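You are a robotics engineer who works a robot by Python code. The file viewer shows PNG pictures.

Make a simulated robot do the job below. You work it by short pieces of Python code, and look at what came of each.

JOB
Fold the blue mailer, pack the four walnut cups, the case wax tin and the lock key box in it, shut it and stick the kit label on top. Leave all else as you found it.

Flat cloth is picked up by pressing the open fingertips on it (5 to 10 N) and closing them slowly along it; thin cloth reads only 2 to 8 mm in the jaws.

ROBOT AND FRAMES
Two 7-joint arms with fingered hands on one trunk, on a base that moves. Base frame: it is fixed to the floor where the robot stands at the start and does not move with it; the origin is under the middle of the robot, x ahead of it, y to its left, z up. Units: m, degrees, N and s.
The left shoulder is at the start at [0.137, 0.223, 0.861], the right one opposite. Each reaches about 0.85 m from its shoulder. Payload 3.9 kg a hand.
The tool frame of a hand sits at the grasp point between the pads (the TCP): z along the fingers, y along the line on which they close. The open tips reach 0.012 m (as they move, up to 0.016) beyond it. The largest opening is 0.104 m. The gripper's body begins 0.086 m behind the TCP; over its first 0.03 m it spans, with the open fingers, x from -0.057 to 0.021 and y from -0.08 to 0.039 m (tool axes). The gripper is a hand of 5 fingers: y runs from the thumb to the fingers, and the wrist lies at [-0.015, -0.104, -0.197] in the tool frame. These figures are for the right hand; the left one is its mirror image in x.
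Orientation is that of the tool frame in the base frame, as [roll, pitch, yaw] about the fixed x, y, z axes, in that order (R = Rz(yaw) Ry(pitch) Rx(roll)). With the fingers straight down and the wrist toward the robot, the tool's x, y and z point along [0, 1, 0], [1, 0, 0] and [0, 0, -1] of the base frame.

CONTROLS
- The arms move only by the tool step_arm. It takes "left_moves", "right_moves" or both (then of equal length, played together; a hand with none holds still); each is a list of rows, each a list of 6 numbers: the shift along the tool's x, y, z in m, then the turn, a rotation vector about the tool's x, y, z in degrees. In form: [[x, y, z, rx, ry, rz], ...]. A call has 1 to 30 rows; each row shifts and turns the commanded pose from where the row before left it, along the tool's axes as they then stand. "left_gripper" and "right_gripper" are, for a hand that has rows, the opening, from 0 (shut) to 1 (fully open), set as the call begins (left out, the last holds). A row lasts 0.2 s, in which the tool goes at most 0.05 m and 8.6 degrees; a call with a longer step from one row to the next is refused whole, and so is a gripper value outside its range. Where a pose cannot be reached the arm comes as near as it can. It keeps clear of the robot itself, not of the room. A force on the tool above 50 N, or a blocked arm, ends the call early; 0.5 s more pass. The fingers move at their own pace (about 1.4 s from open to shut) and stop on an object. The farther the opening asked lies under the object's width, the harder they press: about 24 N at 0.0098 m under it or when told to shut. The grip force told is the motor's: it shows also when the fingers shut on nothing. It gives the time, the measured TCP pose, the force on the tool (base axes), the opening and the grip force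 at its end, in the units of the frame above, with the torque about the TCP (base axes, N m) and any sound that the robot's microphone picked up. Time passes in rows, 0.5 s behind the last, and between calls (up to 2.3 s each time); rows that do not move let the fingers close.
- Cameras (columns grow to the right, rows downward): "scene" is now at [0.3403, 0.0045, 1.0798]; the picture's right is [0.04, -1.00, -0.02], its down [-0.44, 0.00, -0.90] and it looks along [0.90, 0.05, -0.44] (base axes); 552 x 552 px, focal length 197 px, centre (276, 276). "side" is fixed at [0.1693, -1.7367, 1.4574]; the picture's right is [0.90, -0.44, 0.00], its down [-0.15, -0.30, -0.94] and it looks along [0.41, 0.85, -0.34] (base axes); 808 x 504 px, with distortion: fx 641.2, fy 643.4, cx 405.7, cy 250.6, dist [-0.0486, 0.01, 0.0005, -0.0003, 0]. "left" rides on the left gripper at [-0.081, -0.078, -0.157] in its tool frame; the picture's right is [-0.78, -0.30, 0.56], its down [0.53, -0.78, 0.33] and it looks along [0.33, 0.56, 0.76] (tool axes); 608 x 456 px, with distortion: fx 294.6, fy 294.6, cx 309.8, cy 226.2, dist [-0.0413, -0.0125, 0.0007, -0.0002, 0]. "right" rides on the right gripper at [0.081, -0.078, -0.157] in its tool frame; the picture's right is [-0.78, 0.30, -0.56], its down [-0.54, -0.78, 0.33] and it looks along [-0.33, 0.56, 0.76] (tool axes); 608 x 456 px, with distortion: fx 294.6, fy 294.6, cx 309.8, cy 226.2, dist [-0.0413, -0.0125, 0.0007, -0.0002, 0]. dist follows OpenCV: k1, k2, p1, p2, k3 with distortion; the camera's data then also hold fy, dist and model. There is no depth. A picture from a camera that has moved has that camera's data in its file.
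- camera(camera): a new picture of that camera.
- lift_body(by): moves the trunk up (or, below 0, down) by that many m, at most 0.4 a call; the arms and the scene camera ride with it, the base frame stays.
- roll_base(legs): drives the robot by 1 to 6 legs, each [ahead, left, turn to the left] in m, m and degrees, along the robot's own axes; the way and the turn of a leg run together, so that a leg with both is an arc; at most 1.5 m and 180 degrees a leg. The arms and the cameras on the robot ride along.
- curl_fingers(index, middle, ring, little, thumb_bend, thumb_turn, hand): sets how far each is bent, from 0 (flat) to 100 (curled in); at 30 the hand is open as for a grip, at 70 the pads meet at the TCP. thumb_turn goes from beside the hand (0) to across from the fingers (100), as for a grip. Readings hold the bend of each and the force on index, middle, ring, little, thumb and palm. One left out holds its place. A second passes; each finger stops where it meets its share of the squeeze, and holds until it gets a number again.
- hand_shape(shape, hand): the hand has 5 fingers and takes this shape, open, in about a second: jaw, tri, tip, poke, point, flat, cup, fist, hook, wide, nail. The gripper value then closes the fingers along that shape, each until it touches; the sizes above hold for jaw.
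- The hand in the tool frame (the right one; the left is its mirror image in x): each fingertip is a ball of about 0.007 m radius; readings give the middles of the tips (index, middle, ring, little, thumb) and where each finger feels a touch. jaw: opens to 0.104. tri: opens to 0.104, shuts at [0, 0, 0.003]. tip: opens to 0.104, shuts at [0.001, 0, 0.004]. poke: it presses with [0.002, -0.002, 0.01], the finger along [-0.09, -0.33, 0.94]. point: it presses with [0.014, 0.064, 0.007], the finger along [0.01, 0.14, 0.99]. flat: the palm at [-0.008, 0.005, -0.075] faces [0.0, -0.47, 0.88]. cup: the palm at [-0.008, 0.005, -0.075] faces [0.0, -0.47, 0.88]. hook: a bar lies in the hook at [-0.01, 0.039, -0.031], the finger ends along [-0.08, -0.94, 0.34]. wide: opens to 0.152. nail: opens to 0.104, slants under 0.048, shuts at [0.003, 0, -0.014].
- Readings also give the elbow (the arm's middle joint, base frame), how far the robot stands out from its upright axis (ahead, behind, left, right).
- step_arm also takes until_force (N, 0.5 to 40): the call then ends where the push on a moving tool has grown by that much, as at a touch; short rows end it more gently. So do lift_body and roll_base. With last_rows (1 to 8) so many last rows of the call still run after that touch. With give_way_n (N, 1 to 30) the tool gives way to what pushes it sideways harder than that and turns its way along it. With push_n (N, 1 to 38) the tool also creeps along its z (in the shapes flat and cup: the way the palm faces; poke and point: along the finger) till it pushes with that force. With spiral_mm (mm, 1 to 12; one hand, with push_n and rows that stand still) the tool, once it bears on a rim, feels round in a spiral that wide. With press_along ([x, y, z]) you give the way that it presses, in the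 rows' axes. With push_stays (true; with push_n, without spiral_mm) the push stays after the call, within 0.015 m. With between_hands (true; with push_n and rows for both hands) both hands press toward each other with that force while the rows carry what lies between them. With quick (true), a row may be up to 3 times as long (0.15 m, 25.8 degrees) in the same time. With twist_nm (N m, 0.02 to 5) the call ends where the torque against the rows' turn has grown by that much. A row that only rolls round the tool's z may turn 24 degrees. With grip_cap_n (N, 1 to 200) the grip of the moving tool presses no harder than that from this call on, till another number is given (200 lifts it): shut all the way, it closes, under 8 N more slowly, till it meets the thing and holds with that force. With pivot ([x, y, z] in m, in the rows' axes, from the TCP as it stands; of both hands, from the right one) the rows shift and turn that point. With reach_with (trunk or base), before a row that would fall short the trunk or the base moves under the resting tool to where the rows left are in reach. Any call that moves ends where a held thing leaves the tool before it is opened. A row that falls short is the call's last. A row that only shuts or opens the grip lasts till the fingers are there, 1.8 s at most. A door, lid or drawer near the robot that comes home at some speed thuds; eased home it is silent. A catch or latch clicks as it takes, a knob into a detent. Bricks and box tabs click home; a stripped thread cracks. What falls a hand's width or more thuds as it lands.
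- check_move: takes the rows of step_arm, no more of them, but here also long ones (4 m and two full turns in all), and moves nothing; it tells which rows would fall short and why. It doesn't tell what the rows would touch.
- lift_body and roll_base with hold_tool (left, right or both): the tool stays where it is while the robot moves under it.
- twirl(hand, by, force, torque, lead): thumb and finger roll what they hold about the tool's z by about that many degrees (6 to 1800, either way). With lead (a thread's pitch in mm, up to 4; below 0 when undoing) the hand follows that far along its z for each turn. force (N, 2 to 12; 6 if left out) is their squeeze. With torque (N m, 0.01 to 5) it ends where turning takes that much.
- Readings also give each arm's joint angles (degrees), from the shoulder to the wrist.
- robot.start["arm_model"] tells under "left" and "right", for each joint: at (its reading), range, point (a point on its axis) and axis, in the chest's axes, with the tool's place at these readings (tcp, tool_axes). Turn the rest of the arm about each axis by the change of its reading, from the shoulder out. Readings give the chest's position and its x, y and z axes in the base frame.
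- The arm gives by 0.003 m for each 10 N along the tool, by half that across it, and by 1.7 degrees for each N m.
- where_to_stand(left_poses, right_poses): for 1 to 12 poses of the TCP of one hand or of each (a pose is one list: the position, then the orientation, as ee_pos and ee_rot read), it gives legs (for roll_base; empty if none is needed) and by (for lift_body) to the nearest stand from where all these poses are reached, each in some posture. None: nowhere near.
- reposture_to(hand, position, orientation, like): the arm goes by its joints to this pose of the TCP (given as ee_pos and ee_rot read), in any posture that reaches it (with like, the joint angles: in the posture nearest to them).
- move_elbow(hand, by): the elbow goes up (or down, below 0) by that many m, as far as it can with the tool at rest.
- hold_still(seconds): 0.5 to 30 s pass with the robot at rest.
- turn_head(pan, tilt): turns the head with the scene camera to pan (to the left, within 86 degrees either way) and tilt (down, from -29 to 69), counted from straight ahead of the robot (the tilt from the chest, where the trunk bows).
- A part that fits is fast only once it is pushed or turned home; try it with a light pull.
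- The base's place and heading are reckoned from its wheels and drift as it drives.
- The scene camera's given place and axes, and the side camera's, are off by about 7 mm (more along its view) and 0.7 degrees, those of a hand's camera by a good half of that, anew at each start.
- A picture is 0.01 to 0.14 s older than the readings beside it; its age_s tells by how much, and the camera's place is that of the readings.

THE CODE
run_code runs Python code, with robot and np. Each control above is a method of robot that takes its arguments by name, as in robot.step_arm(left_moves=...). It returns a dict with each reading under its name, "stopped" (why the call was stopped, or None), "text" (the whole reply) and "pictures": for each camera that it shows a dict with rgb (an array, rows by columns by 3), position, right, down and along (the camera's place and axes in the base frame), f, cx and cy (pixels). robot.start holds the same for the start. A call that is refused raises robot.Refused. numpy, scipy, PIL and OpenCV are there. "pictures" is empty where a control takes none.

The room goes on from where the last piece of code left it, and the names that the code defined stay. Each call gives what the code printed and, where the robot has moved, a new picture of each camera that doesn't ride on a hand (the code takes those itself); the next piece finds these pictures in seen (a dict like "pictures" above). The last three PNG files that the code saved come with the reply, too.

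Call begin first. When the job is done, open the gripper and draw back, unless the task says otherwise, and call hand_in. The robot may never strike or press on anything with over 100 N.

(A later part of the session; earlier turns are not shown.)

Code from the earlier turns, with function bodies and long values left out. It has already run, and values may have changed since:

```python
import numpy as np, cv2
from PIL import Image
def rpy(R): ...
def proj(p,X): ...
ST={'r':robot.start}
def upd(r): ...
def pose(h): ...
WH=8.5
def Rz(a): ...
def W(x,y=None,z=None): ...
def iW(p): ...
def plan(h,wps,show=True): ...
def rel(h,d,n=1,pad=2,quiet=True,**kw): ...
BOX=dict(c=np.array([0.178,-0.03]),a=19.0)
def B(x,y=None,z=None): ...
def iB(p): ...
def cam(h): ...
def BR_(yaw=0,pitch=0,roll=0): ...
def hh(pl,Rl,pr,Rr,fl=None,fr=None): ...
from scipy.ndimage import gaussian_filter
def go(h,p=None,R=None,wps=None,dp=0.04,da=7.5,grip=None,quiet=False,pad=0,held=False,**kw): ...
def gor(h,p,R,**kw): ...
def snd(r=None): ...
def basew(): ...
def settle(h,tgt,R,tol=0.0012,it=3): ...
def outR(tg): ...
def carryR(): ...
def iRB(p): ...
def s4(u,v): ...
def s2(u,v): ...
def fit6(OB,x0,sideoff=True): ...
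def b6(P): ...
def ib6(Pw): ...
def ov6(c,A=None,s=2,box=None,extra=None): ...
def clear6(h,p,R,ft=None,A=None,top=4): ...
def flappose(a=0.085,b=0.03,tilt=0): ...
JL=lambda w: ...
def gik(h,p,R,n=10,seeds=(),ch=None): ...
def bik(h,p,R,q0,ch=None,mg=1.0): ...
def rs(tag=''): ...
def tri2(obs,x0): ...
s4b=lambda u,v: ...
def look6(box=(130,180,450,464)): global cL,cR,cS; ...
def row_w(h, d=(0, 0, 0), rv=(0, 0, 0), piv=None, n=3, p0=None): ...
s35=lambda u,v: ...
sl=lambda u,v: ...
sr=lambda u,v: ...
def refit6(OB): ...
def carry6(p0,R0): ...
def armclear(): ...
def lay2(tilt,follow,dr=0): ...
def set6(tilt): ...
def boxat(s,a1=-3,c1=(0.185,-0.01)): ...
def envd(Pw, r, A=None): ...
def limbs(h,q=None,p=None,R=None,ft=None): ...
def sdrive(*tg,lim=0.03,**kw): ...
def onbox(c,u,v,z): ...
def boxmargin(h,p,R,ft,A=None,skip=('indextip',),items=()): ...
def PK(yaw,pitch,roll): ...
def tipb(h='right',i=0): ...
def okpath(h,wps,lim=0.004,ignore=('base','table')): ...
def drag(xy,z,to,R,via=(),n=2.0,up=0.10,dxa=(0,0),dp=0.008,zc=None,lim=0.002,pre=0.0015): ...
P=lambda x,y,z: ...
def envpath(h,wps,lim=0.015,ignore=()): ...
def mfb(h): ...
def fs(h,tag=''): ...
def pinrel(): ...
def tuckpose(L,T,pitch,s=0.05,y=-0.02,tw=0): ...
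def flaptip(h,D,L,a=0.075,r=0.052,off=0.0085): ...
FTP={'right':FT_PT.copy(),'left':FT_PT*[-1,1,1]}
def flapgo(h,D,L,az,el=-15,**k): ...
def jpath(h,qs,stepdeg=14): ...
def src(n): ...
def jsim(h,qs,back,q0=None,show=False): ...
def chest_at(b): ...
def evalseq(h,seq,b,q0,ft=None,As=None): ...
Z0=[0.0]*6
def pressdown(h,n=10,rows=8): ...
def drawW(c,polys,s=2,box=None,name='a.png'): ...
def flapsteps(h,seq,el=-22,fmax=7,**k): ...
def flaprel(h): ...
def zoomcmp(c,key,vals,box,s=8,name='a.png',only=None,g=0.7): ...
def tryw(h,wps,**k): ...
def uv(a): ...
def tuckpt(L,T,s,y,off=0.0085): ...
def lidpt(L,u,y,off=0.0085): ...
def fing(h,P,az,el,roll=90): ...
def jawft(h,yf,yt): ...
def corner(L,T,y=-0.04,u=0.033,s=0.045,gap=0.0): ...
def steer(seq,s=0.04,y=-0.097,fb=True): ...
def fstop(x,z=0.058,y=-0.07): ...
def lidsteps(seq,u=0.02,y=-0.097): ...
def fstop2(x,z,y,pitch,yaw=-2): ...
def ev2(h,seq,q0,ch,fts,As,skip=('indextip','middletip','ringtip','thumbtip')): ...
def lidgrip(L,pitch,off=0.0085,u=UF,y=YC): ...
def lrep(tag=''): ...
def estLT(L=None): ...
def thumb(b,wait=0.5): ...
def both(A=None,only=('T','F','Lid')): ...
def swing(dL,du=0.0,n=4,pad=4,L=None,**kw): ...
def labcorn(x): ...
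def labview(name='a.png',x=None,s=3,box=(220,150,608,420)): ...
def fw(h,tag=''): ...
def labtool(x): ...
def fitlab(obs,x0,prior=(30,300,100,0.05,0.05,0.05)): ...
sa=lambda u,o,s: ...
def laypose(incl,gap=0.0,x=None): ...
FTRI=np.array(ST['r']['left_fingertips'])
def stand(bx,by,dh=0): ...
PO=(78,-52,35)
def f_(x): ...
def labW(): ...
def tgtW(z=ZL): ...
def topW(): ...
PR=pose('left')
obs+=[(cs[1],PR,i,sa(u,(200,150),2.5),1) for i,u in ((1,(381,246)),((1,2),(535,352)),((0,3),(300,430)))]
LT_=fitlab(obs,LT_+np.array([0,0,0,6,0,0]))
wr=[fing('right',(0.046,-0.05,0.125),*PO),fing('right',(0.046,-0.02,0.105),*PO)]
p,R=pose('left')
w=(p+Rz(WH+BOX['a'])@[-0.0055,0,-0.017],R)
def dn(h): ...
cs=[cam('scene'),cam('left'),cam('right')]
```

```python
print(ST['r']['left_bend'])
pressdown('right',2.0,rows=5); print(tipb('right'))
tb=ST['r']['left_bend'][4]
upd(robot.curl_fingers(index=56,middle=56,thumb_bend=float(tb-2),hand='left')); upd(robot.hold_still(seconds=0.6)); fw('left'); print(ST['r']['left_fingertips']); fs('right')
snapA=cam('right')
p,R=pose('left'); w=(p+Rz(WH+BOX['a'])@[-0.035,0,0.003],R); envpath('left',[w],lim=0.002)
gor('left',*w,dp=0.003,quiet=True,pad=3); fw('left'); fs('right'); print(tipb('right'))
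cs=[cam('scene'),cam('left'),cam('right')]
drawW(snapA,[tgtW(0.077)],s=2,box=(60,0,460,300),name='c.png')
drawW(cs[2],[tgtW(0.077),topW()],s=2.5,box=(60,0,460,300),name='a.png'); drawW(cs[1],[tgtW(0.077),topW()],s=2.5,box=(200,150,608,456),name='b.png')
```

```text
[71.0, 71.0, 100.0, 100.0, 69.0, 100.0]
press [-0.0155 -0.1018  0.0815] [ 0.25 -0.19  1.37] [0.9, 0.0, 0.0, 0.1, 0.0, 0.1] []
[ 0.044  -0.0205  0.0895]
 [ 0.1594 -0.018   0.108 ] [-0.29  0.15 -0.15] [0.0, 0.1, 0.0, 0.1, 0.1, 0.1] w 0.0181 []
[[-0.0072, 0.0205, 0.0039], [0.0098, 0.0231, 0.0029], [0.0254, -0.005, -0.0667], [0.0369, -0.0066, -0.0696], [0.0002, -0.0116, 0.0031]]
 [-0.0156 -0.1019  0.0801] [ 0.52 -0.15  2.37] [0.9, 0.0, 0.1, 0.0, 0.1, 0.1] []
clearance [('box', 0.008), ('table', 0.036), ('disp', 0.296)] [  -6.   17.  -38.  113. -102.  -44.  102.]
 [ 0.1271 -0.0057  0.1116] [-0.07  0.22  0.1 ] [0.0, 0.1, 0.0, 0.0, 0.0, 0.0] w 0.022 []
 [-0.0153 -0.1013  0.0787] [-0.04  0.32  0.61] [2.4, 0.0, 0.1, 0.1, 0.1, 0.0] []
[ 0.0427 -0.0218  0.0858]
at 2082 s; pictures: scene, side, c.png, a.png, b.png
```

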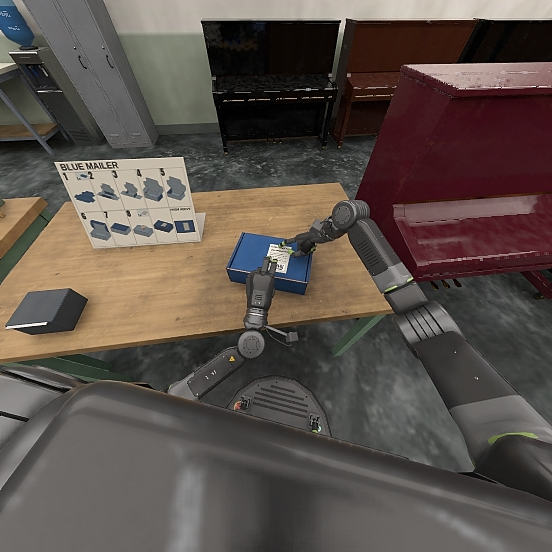

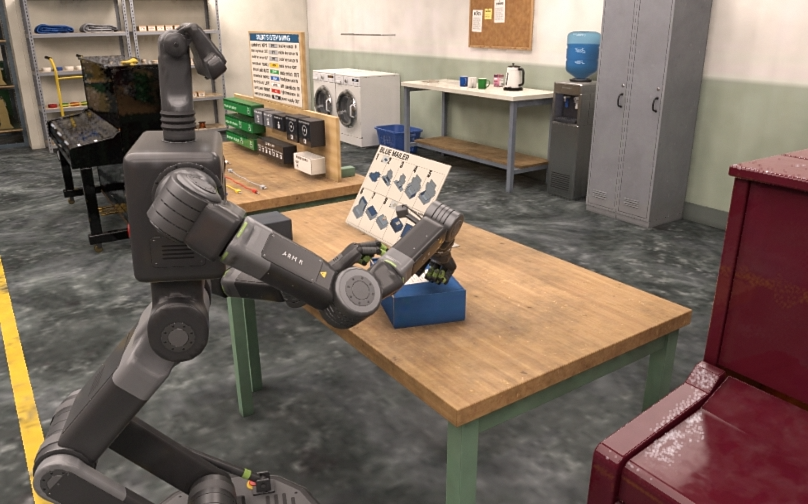

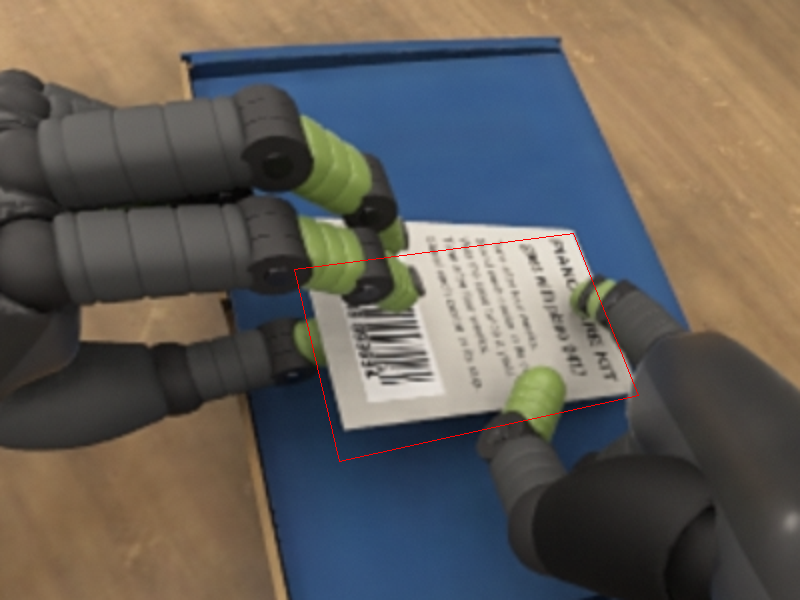

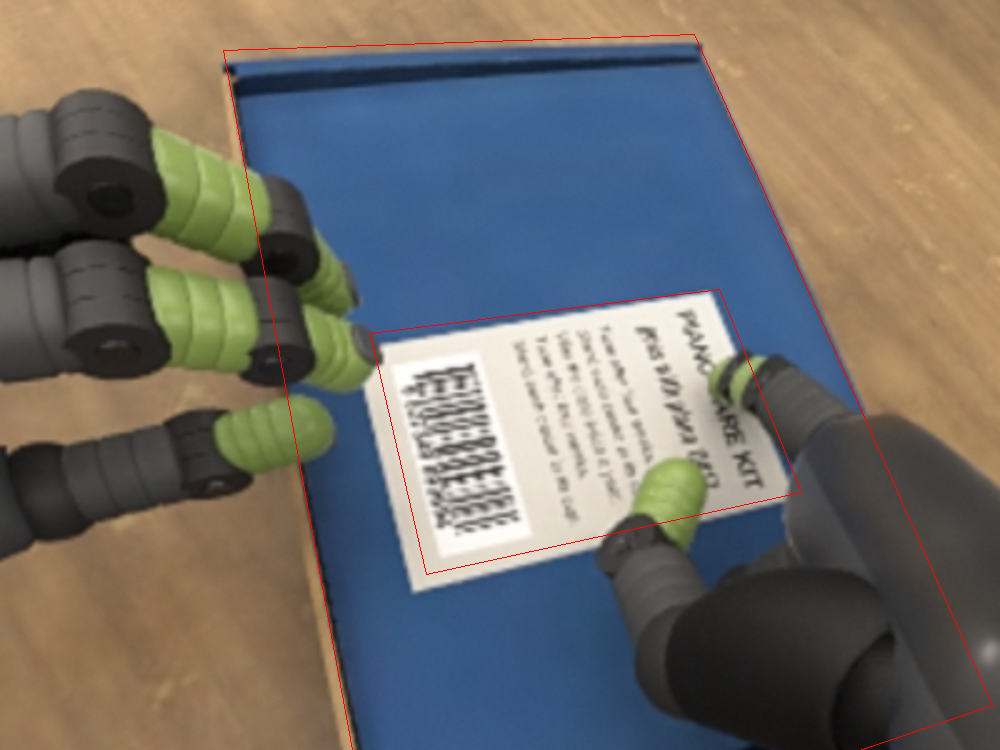

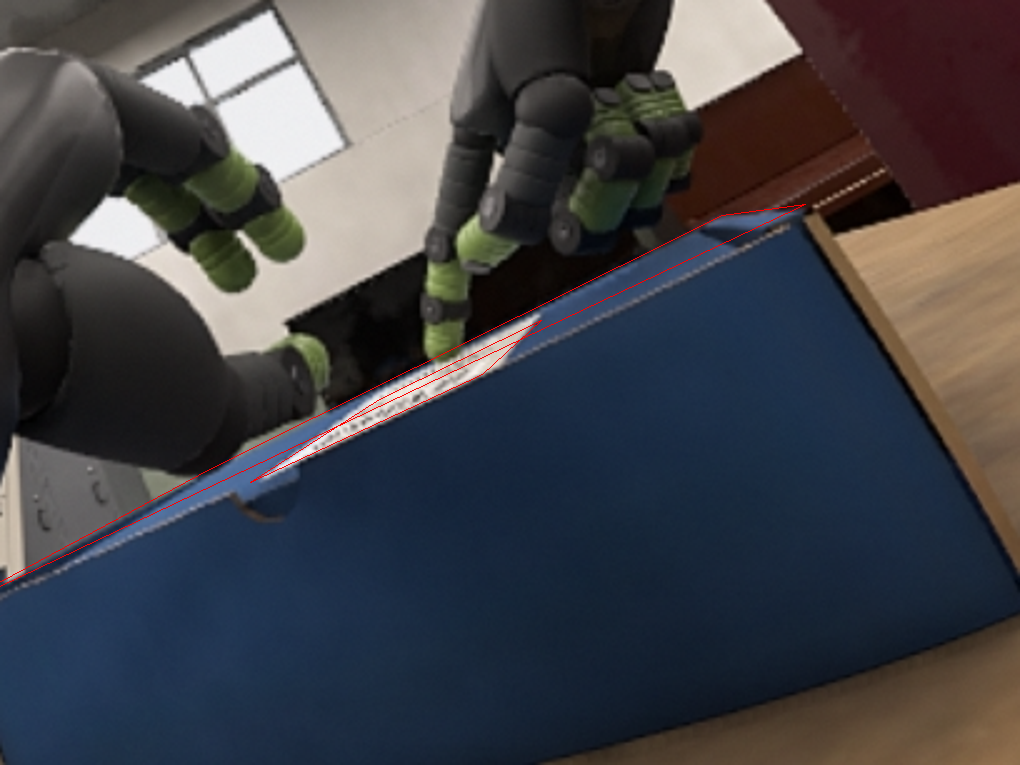

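```python
p,R=pose('left'); wl=[(p+Rz(WH+BOX['a'])@[-0.025,0.0,0.03],R),(B(-0.10,0.12,0.18),BR_(0,55))]
plan('left',wl); envpath('left',wl,lim=0.008)
for w in wl: gor('left',*w,dp=0.02,da=5,quiet=True)
def tap(x,y,n=8,rows=8):
    P=tipb('right')
    go('right',wps=[fing('right',(P[0],P[1],0.097),*PO),fing('right',(x,y,0.097),*PO),fing('right',(x,y,0.088),*PO)],dp=0.012,quiet=True,pad=1)
    r=upd(robot.step_arm(right_moves=[Z0]*rows,push_n=n,press_along=dn('right'))); print((x,y),tipb('right').round(4),mfb('right'),r['right_finger forces'][:3],[s_ for s_ in snd() if 'stops so far' not in s_])
r=upd(robot.step_arm(right_moves=[Z0]*8,push_n=8,press_along=dn('right'))); fs('right'); print(tipb('right'))
tap(-0.003,-0.021,10,10); tap(-0.046,-0.021)
cs=[cam('scene'),cam('left'),cam('right')]
drawW(cs[2],[tgtW(0.077),topW()],s=2,box=(60,0,608,400),name='a.png')
```

```text
q [-10.  16. -37. 121. -99. -43.  95.] err 0.000 elbow [-0.25   0.344  0.068] wrist [-0.103  0.083  0.107]
 q [-15.  43. -13. 140. -40. -42.  70.] err 0.000 elbow [-0.204  0.476  0.144] wrist [-0.048  0.224  0.208]
clearance [('box', 0.032), ('table', 0.066), ('disp', 0.196)] [-15.  43. -13. 140. -40. -42.  69.]
 [-0.0143 -0.0994  0.0687] [ 0.21 -0.52  4.17] [6.1, 0.0, 0.1, 0.0, 0.1, 0.1] []
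[ 0.0504 -0.0142  0.0847]
(-0.003, -0.021) [-0.006  -0.0208  0.0841] [-1.69 -1.52  7.44] [10.2, 0.1, 0.1] []
(-0.046, -0.021) [-0.0446 -0.0207  0.0817] [-0.19 -0.06  6.56] [8.2, 0.0, 0.1] []
at 2096 s; pictures: scene, side, a.png
```

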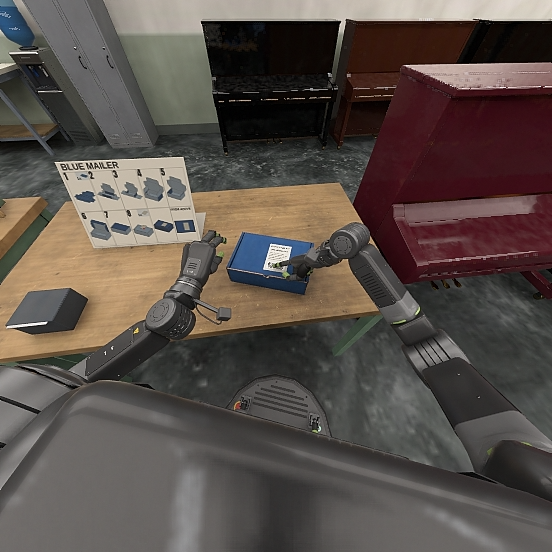

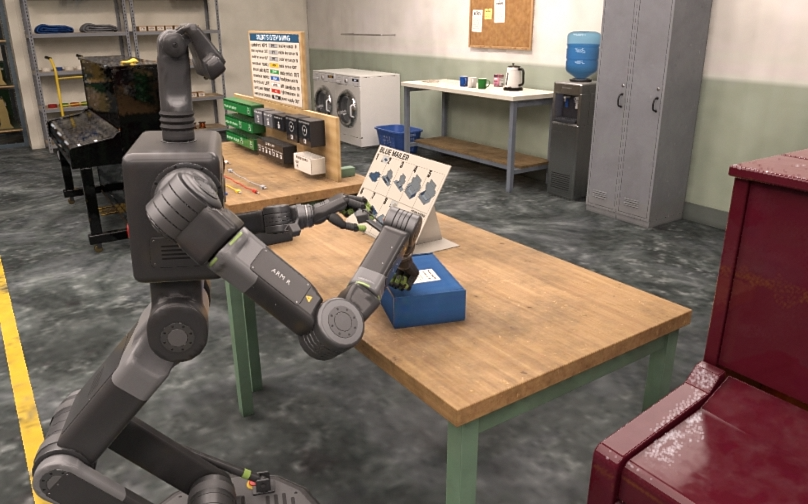

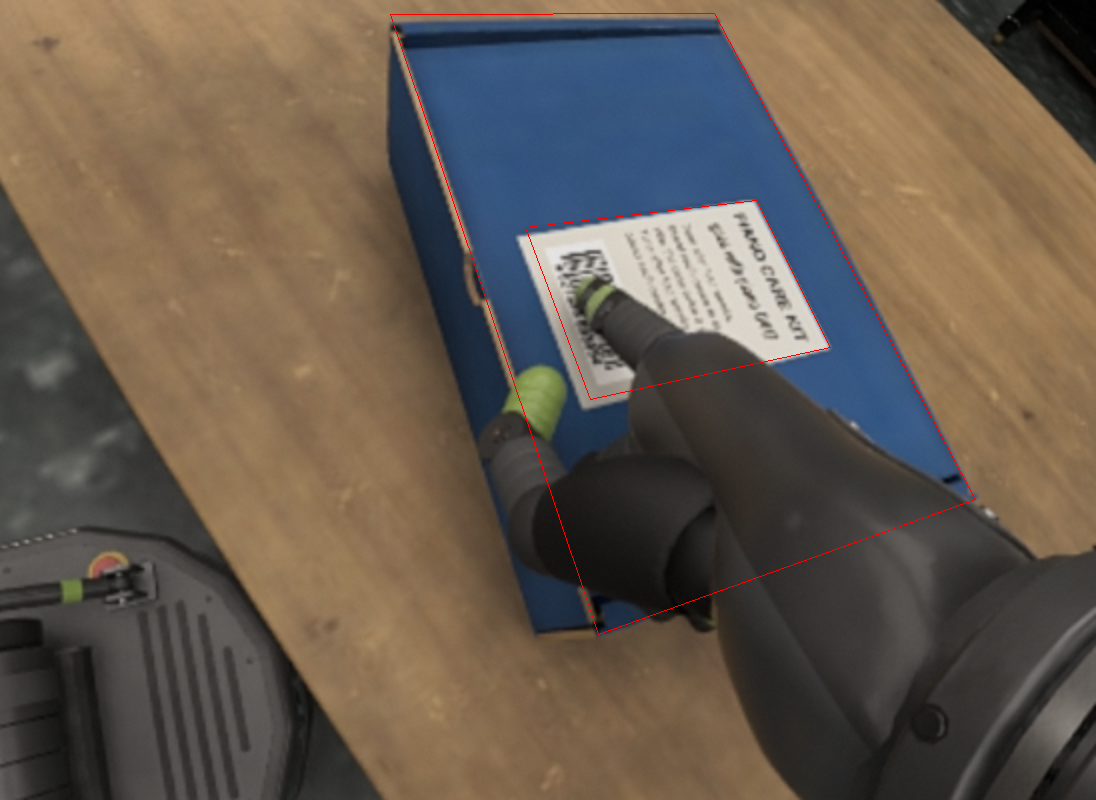

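```python
P=tipb('right'); go('right',*fing('right',(P[0],P[1],0.105),*PO),dp=0.01,quiet=True,pad=2)
PO=(76,-62,35)
pts=[(-0.046,-0.046),(-0.003,-0.046),(0.04,-0.046),(0.04,0.003),(-0.003,0.003),(-0.046,0.003),(-0.003,-0.021)]
envpath('right',[fing('right',(x,y,0.1),*PO) for x,y in pts],lim=0.005)
for x,y in pts: tap(x,y,8,9)
P=tipb('right'); go('right',*fing('right',(P[0],P[1],0.12),*PO),dp=0.01,quiet=True,pad=1)
w=fing('right',(0.03,-0.10,0.15),78,-52,35); envpath('right',[w]); go('right',*w,dp=0.02,quiet=True,pad=3)
cs=[cam('scene'),cam('left'),cam('right')]
drawW(cs[2],[tgtW(0.077),topW()],s=2.5,box=(60,0,460,300),name='a.png'); Image.fromarray(cs[0]['rgb']).crop((220,220,330,305)).resize((1100,850),Image.BICUBIC).save('b.png')
```

```text
clearance [('box', 0.014), ('table', 0.09), ('piano', 0.314)] [ 58.   8. -47.  82.  58. -97.  12.]
(-0.046, -0.046) [-0.0452 -0.045   0.0822] [-0.84 -0.82  5.29] [7.3, 0.0, 0.0] []
(-0.003, -0.046) [ 0.0002 -0.0424  0.0835] [-0.44 -0.62  5.56] [7.4, 0.0, 0.1] []
(0.04, -0.046) [ 0.0385 -0.0455  0.0845] [-0.65  0.11  7.48] [8.1, 0.0, 0.0] []
(0.04, 0.003) [0.0404 0.0038 0.0835] [2.5  1.63 7.31] [8.4, 0.0, 0.0] []
(-0.003, 0.003) [-0.0012  0.0055  0.0835] [0.29 0.27 5.36] [8.1, 0.0, 0.0] []
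(-0.046, 0.003) [-0.0488  0.0017  0.0811] [ 0.17 -0.31  5.9 ] [8.4, 0.0, 0.0] []
(-0.003, -0.021) [-0.0073 -0.0213  0.0813] [-1.4  -1.37  7.37] [8.4, 0.1, 0.1] []
clearance [('box', 0.039), ('table', 0.116), ('piano', 0.259)] [ 61.  22. -45.  83.  74. -89.   1.]
at 2132 s; pictures: scene, side, a.png, b.png
```

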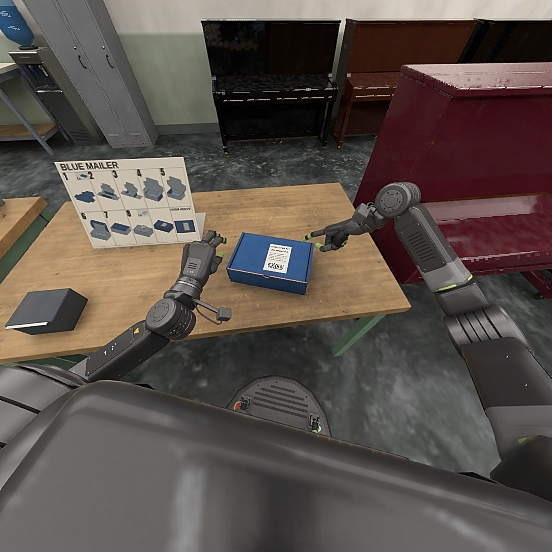

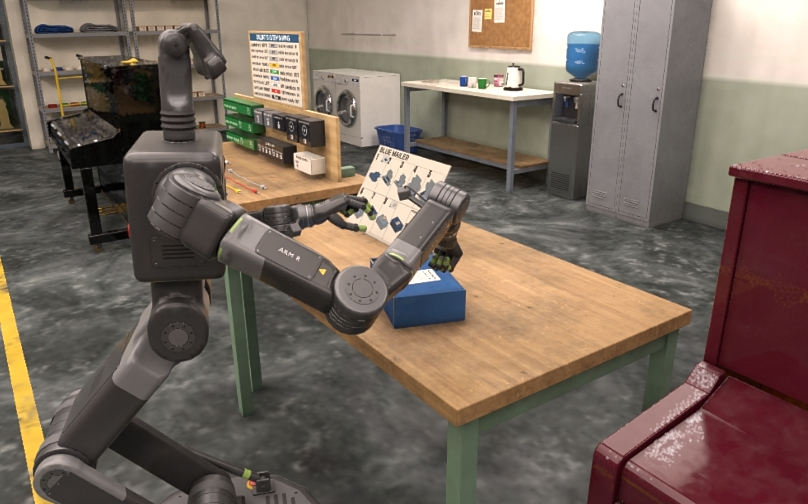

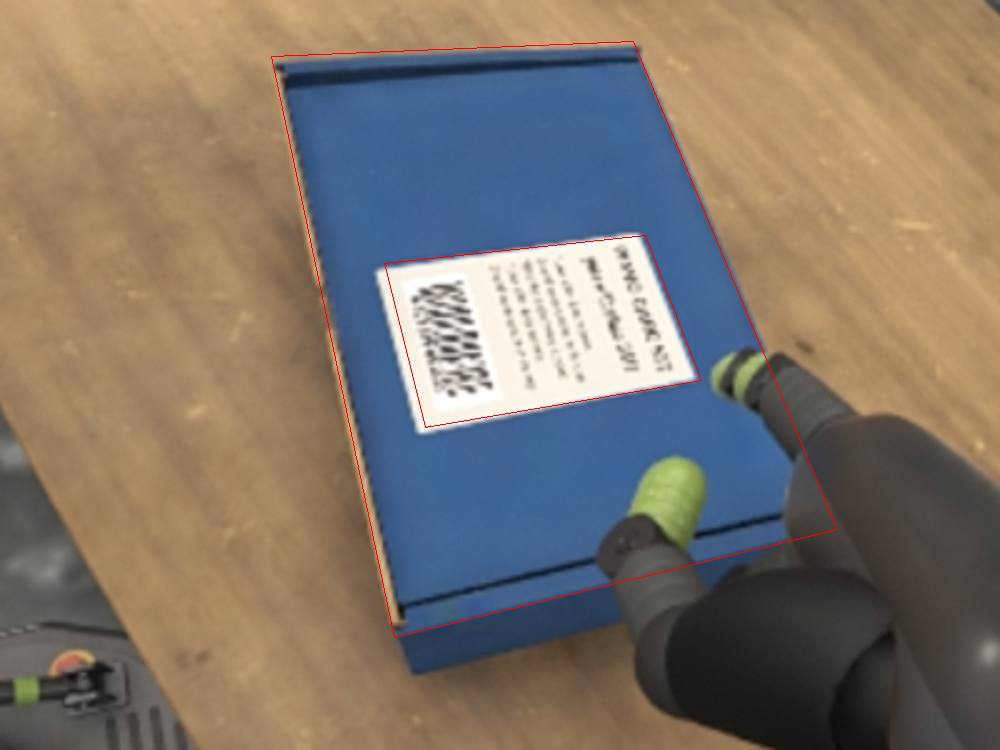

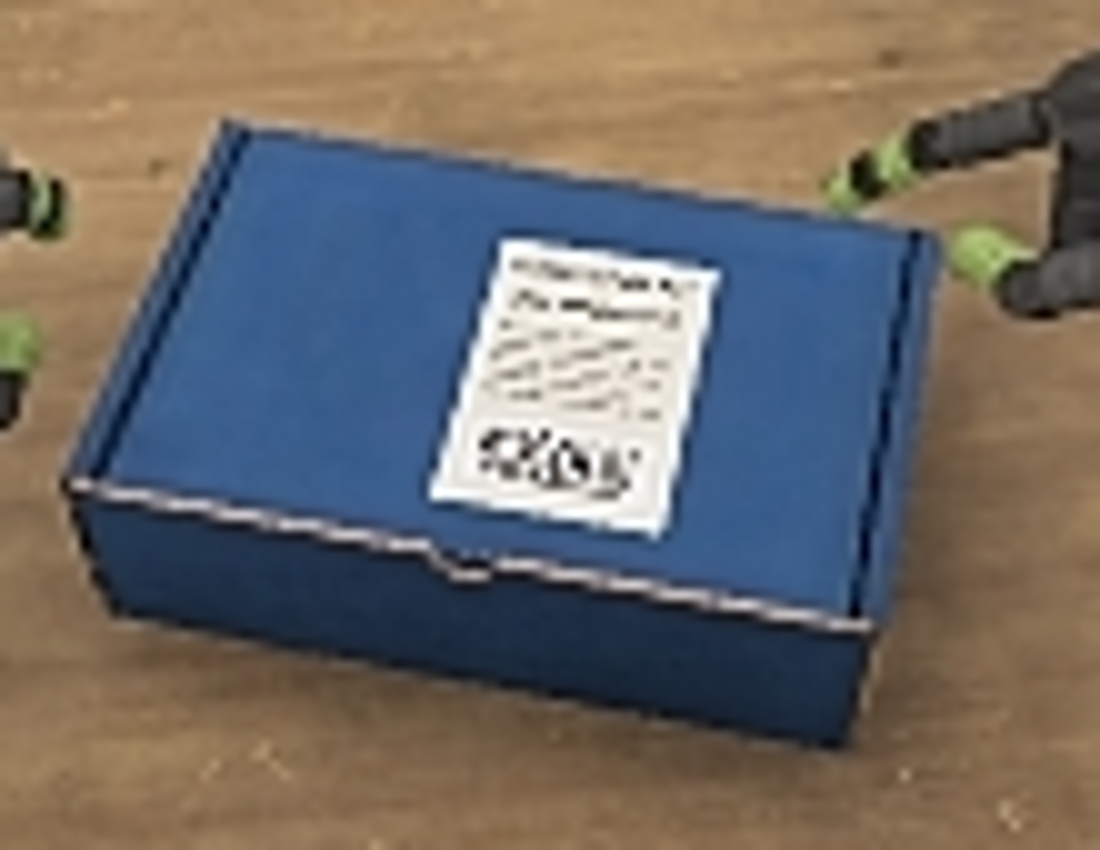

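```python
before=cam('scene'); beforeR=cam('right'); wv=pose('right')
go('right',wps=[fing('right',(-0.003,-0.042,0.105),*PO),fing('right',(-0.003,-0.042,0.087),*PO)],dp=0.012,quiet=True,pad=1)
upd(robot.step_arm(right_moves=[Z0]*7,push_n=2.5,press_along=dn('right'))); print(tipb('right'),mfb('right'))
for k in range(4):
    R=pose('right')[1]; d=R.T@(Rz(WH+BOX['a'])@np.array([0,0.002,0]))
    r=upd(robot.step_arm(right_moves=[[float(x) for x in d]+[0,0,0]]*3,push_n=2.5,press_along=dn('right'))); print(tipb('right').round(4),(Rz(WH+BOX['a']).T@np.array(r['right_wrist_force'])).round(1))
P=tipb('right'); go('right',*fing('right',(P[0],P[1],0.12),*PO),dp=0.01,quiet=True,pad=1)
go('right',*wv,dp=0.02,quiet=True,pad=3)
after=cam('scene'); afterR=cam('right')
bx=(220,220,330,305)
Image.fromarray(np.hstack([np.array(Image.fromarray(c['rgb']).crop(bx).resize((770,595),Image.BICUBIC)) for c in (before,after)])).save('b.png')
drawW(afterR,[tgtW(0.077),topW()],s=2.5,box=(60,0,460,300),name='a.png')
def labc(c):
    a=c['rgb'][240:280,255:300].astype(float); m=np.clip((a.min(2)-70)/120,0,1); m=np.clip(__import__('scipy.ndimage',fromlist=['x']).grey_closing(m,size=5),0,1); v,u=np.mgrid[:m.shape[0],:m.shape[1]]; return (m*u).sum()/m.sum()+255,(m*v).sum()/m.sum()+240
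print(labc(before),labc(after))
```

```text
[ 0.0017 -0.0414  0.0861] [0.34 0.07 1.78]
[ 0.0034 -0.0363  0.0838] [-0.8  0.9  0.8]
[-0.0029 -0.0302  0.0822] [-1.2  0.9  3. ]
[-0.0038 -0.0206  0.0851] [0.3 1.5 2.1]
[-0.0004 -0.0153  0.0855] [-0.7 -0.2  2.5]
(np.float64(276.9397375743675), np.float64(260.63901922203723)) (np.float64(276.9199790429619), np.float64(260.60097799511004))
at 2144 s; pictures: scene, side, b.png, a.png
```

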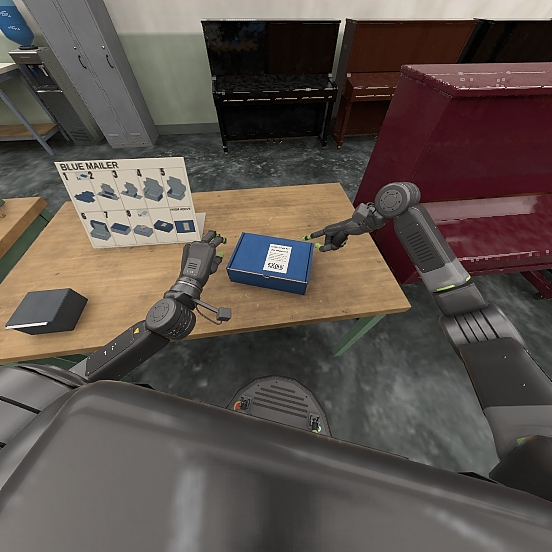

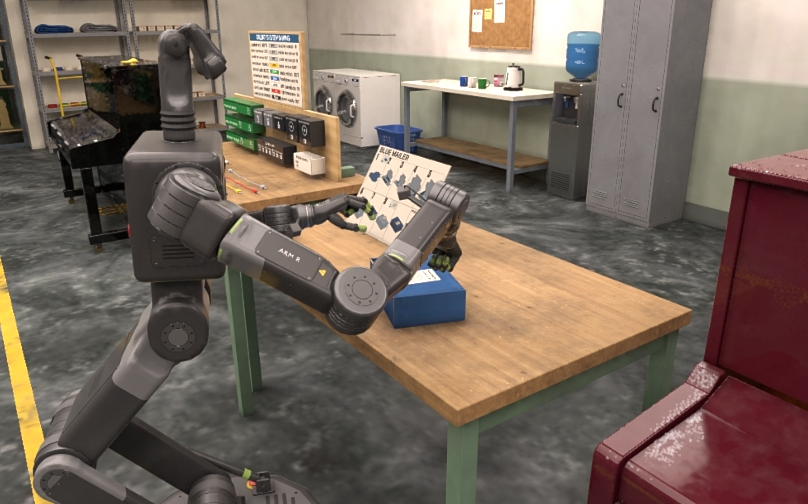

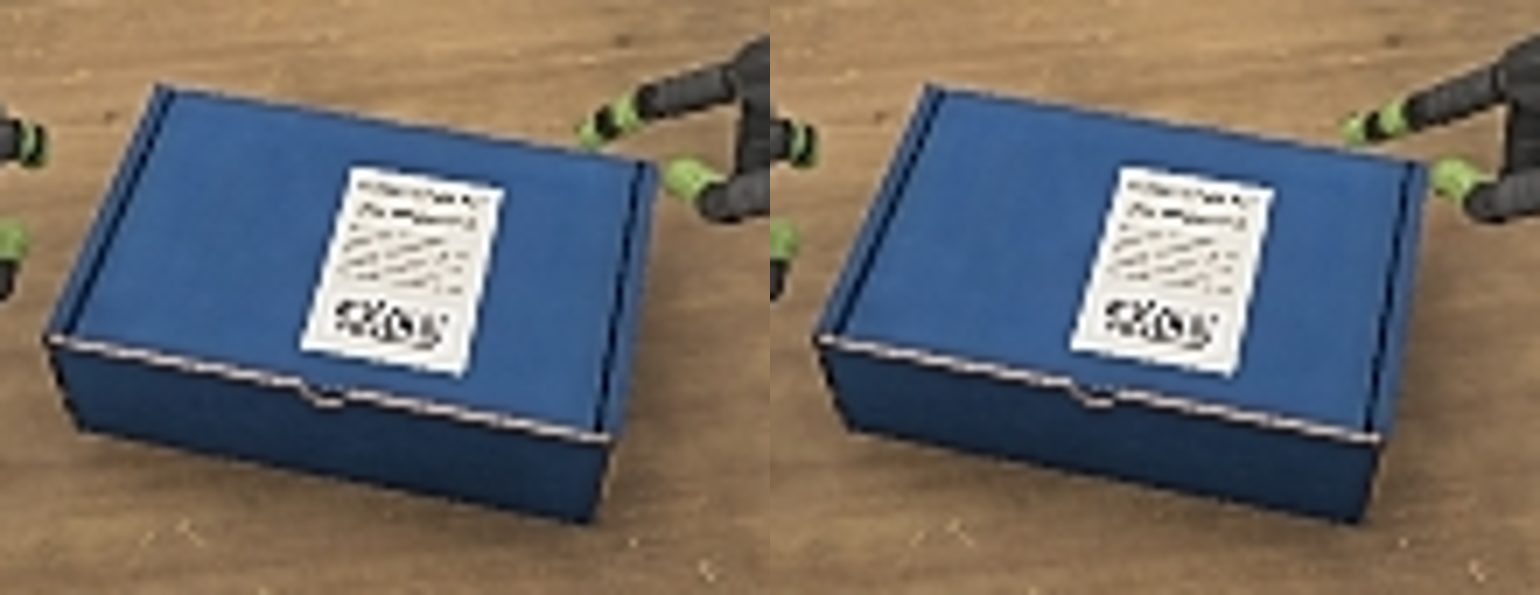

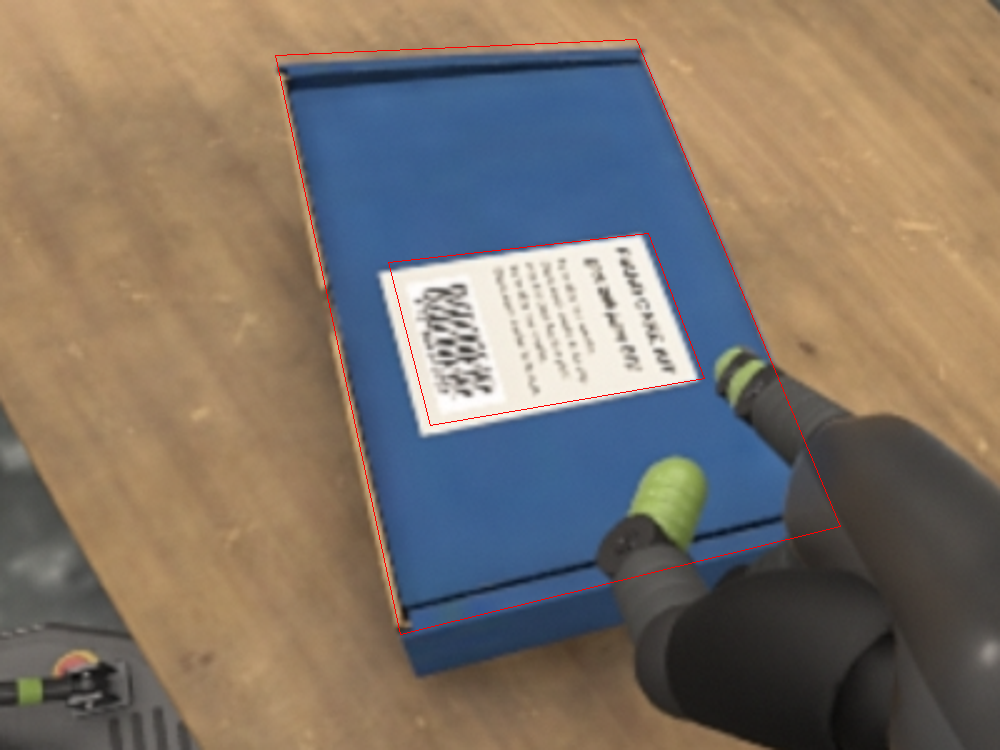

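```python
wr=[fing('right',(0.0,-0.2,0.22),72,-40,50)]; envpath('right',wr,lim=0.02); go('right',wps=wr,dp=0.025,da=5,quiet=True)
b=basew(); d=Rz(b[2])@[-0.25,0,0]; sdrive((b[0]+d[0],b[1]+d[1],b[2]),lim=0.03)
upd(robot.hand_shape(shape='jaw',hand='left')); upd(robot.hand_shape(shape='jaw',hand='right'))
upd(robot.step_arm(left_moves=[Z0]*7,right_moves=[Z0]*7,left_gripper=1.0,right_gripper=1.0))
upd(robot.turn_head(pan=12,tilt=40))
r=upd(robot.hold_still(seconds=20)); print(r['left_grip_width'],r['right_grip_width'],snd(),iW(pose('left')[0]).round(2),iW(pose('right')[0]).round(2))
s0=robot.start['pictures']['side']['rgb']; s1=cam('side')['rgb']; bx=(180,100,720,504)
Image.fromarray(np.hstack([np.array(Image.fromarray(s).crop(bx).resize((810,606),Image.BICUBIC)) for s in (s0,s1)])).save('a.png')
c=cam('scene'); u=proj(c,B(0,0,0.05))[0]; Image.fromarray(c['rgb']).crop((int(u[0])-50,int(u[1])-38,int(u[0])+50,int(u[1])+38)).resize((900,684),Image.BICUBIC).save('b.png')
Image.fromarray(s1).crop((350,235,490,340)).resize((980,735),Image.BICUBIC).save('c.png')
```

```text
clearance [('box', 0.082), ('table', 0.16), ('piano', 0.194)] [ 49.  38. -27. 101.  87. -89.  18.]
drive clearance [('left-box', 0.086), ('right-box', 0.151), ('left-table', 0.156)]
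base [ -0.554   0.131 -19.9  ] None ['stops so far: 1, the hardest at 54 N']
0.1035 0.1012 ['stops so far: 1, the hardest at 54 N'] [-0.08  0.22  0.18] [-0.19 -0.14  0.2 ]
at 2173 s; pictures: scene, side, a.png, b.png, c.png
```

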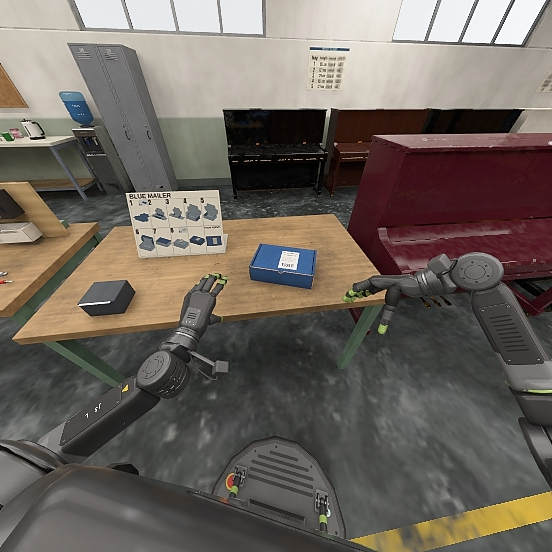

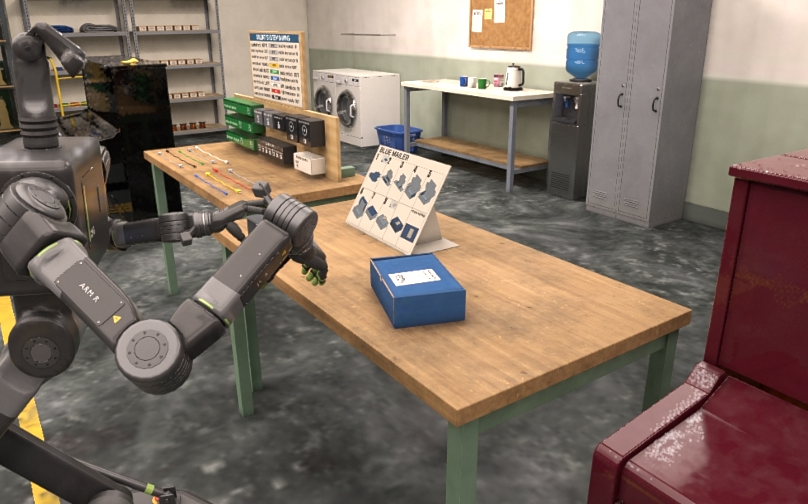

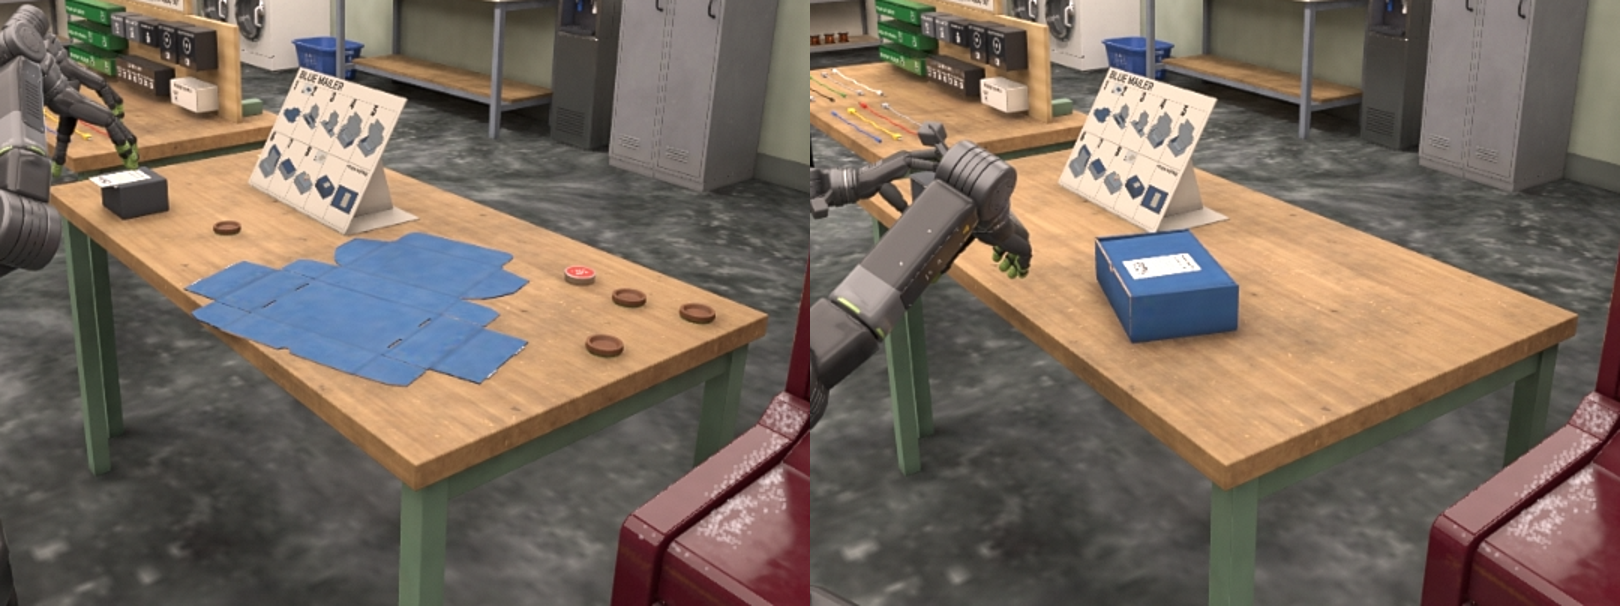

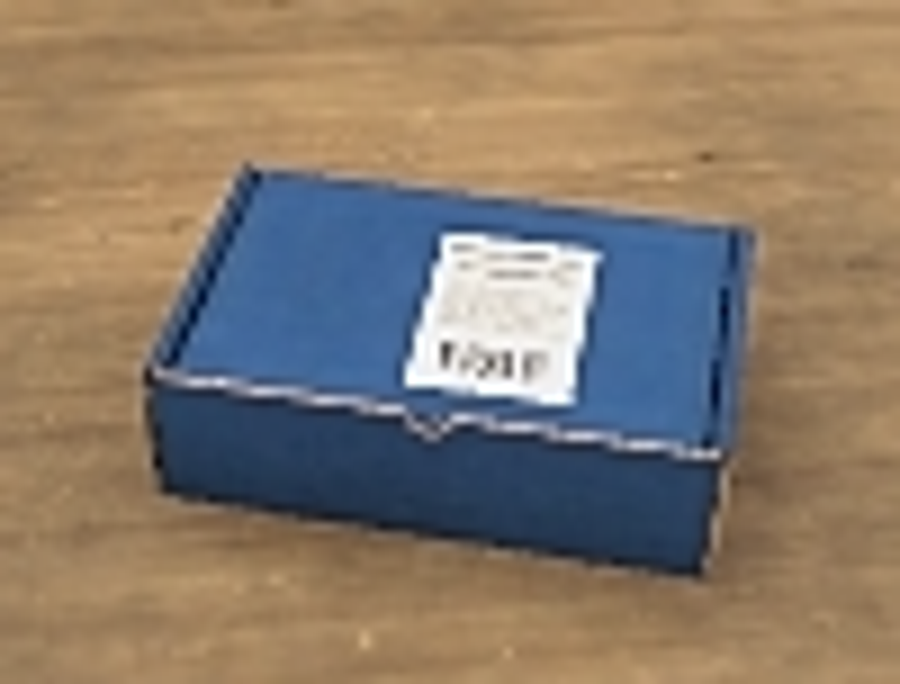

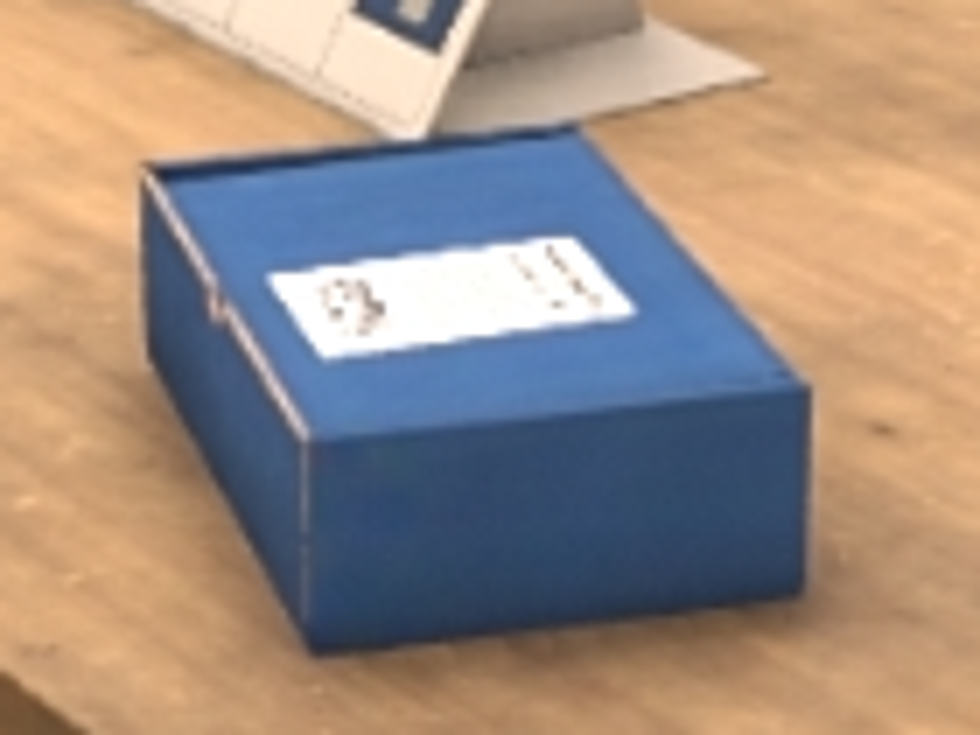

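```python
a0=gaussian_filter(s0.astype(float),(1.2,1.2,0)); a1=gaussian_filter(s1.astype(float),(1.2,1.2,0)); a1*=np.median(a0/(a1+1e-3),axis=(0,1))
D=np.abs(a0-a1).max(2)>28; im=s1.copy(); im[D]=(0.45*im[D]+np.array([140,0,0])).astype(np.uint8)
Image.fromarray(np.vstack([s0,im])).resize((1212,1512),Image.BICUBIC).save('a.png')
```

```text
at 2173 s; pictures: a.png
```

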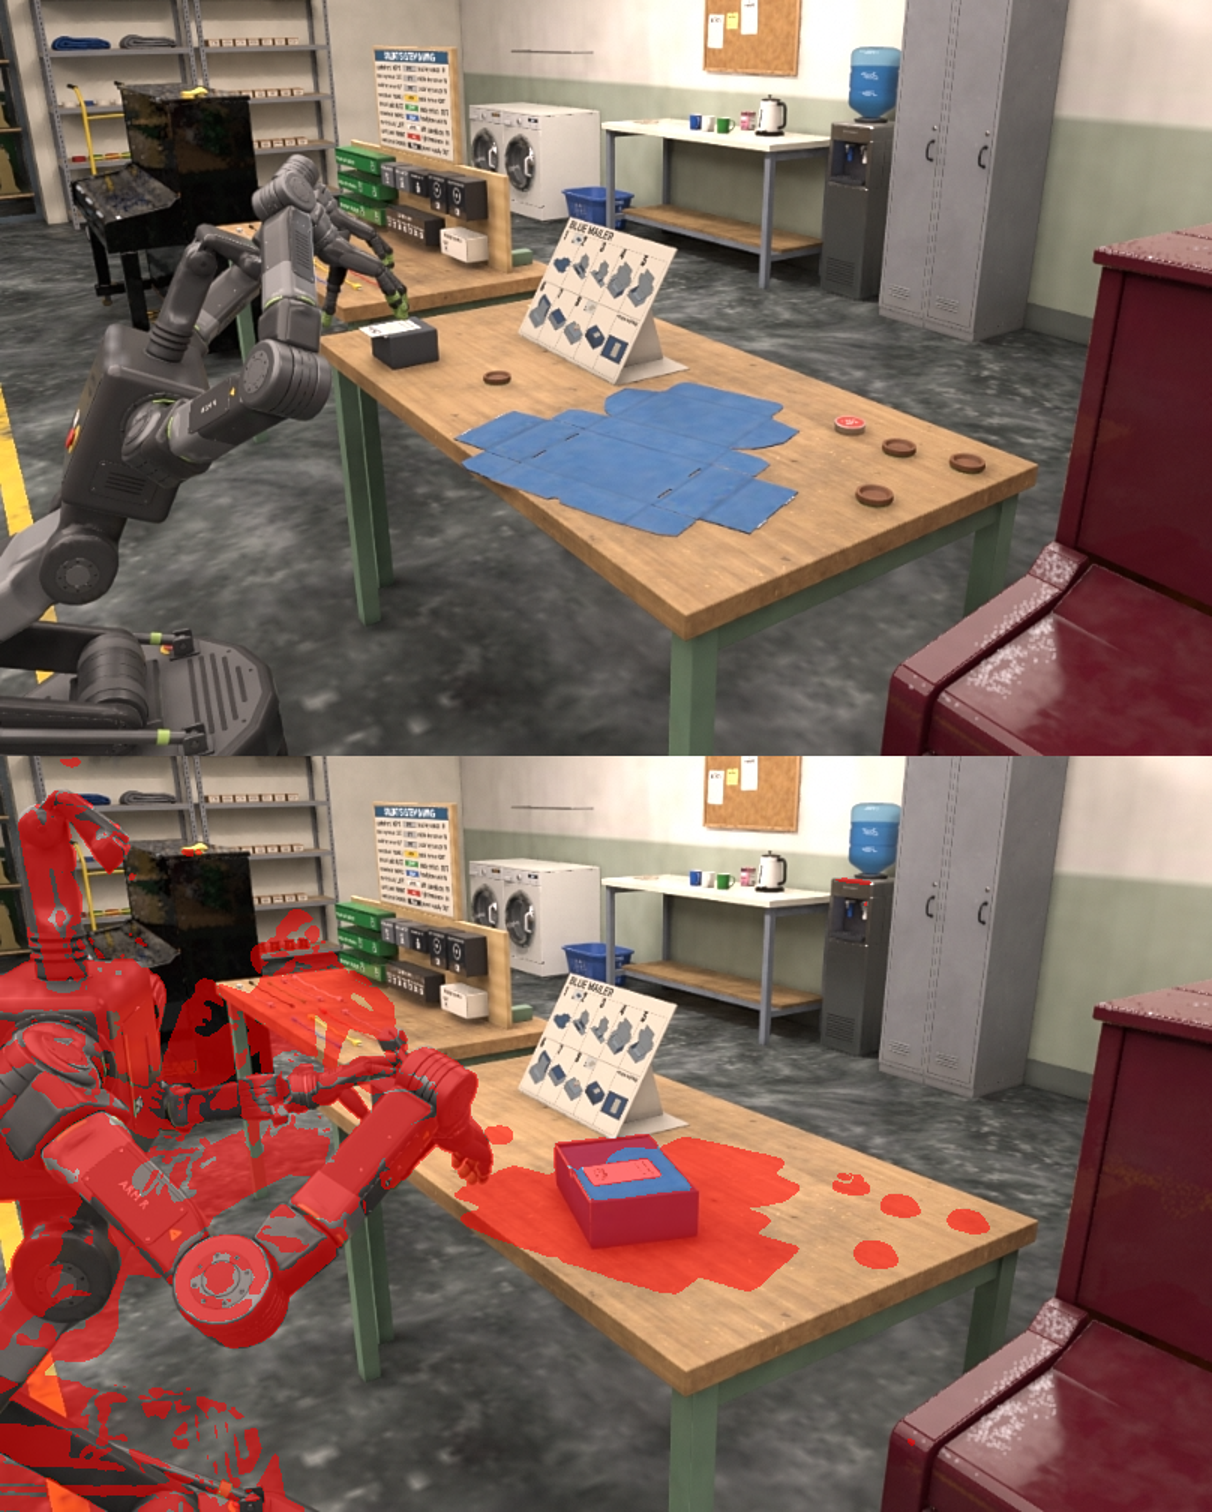

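Request:
hand_in()

```text
Handed in.
```

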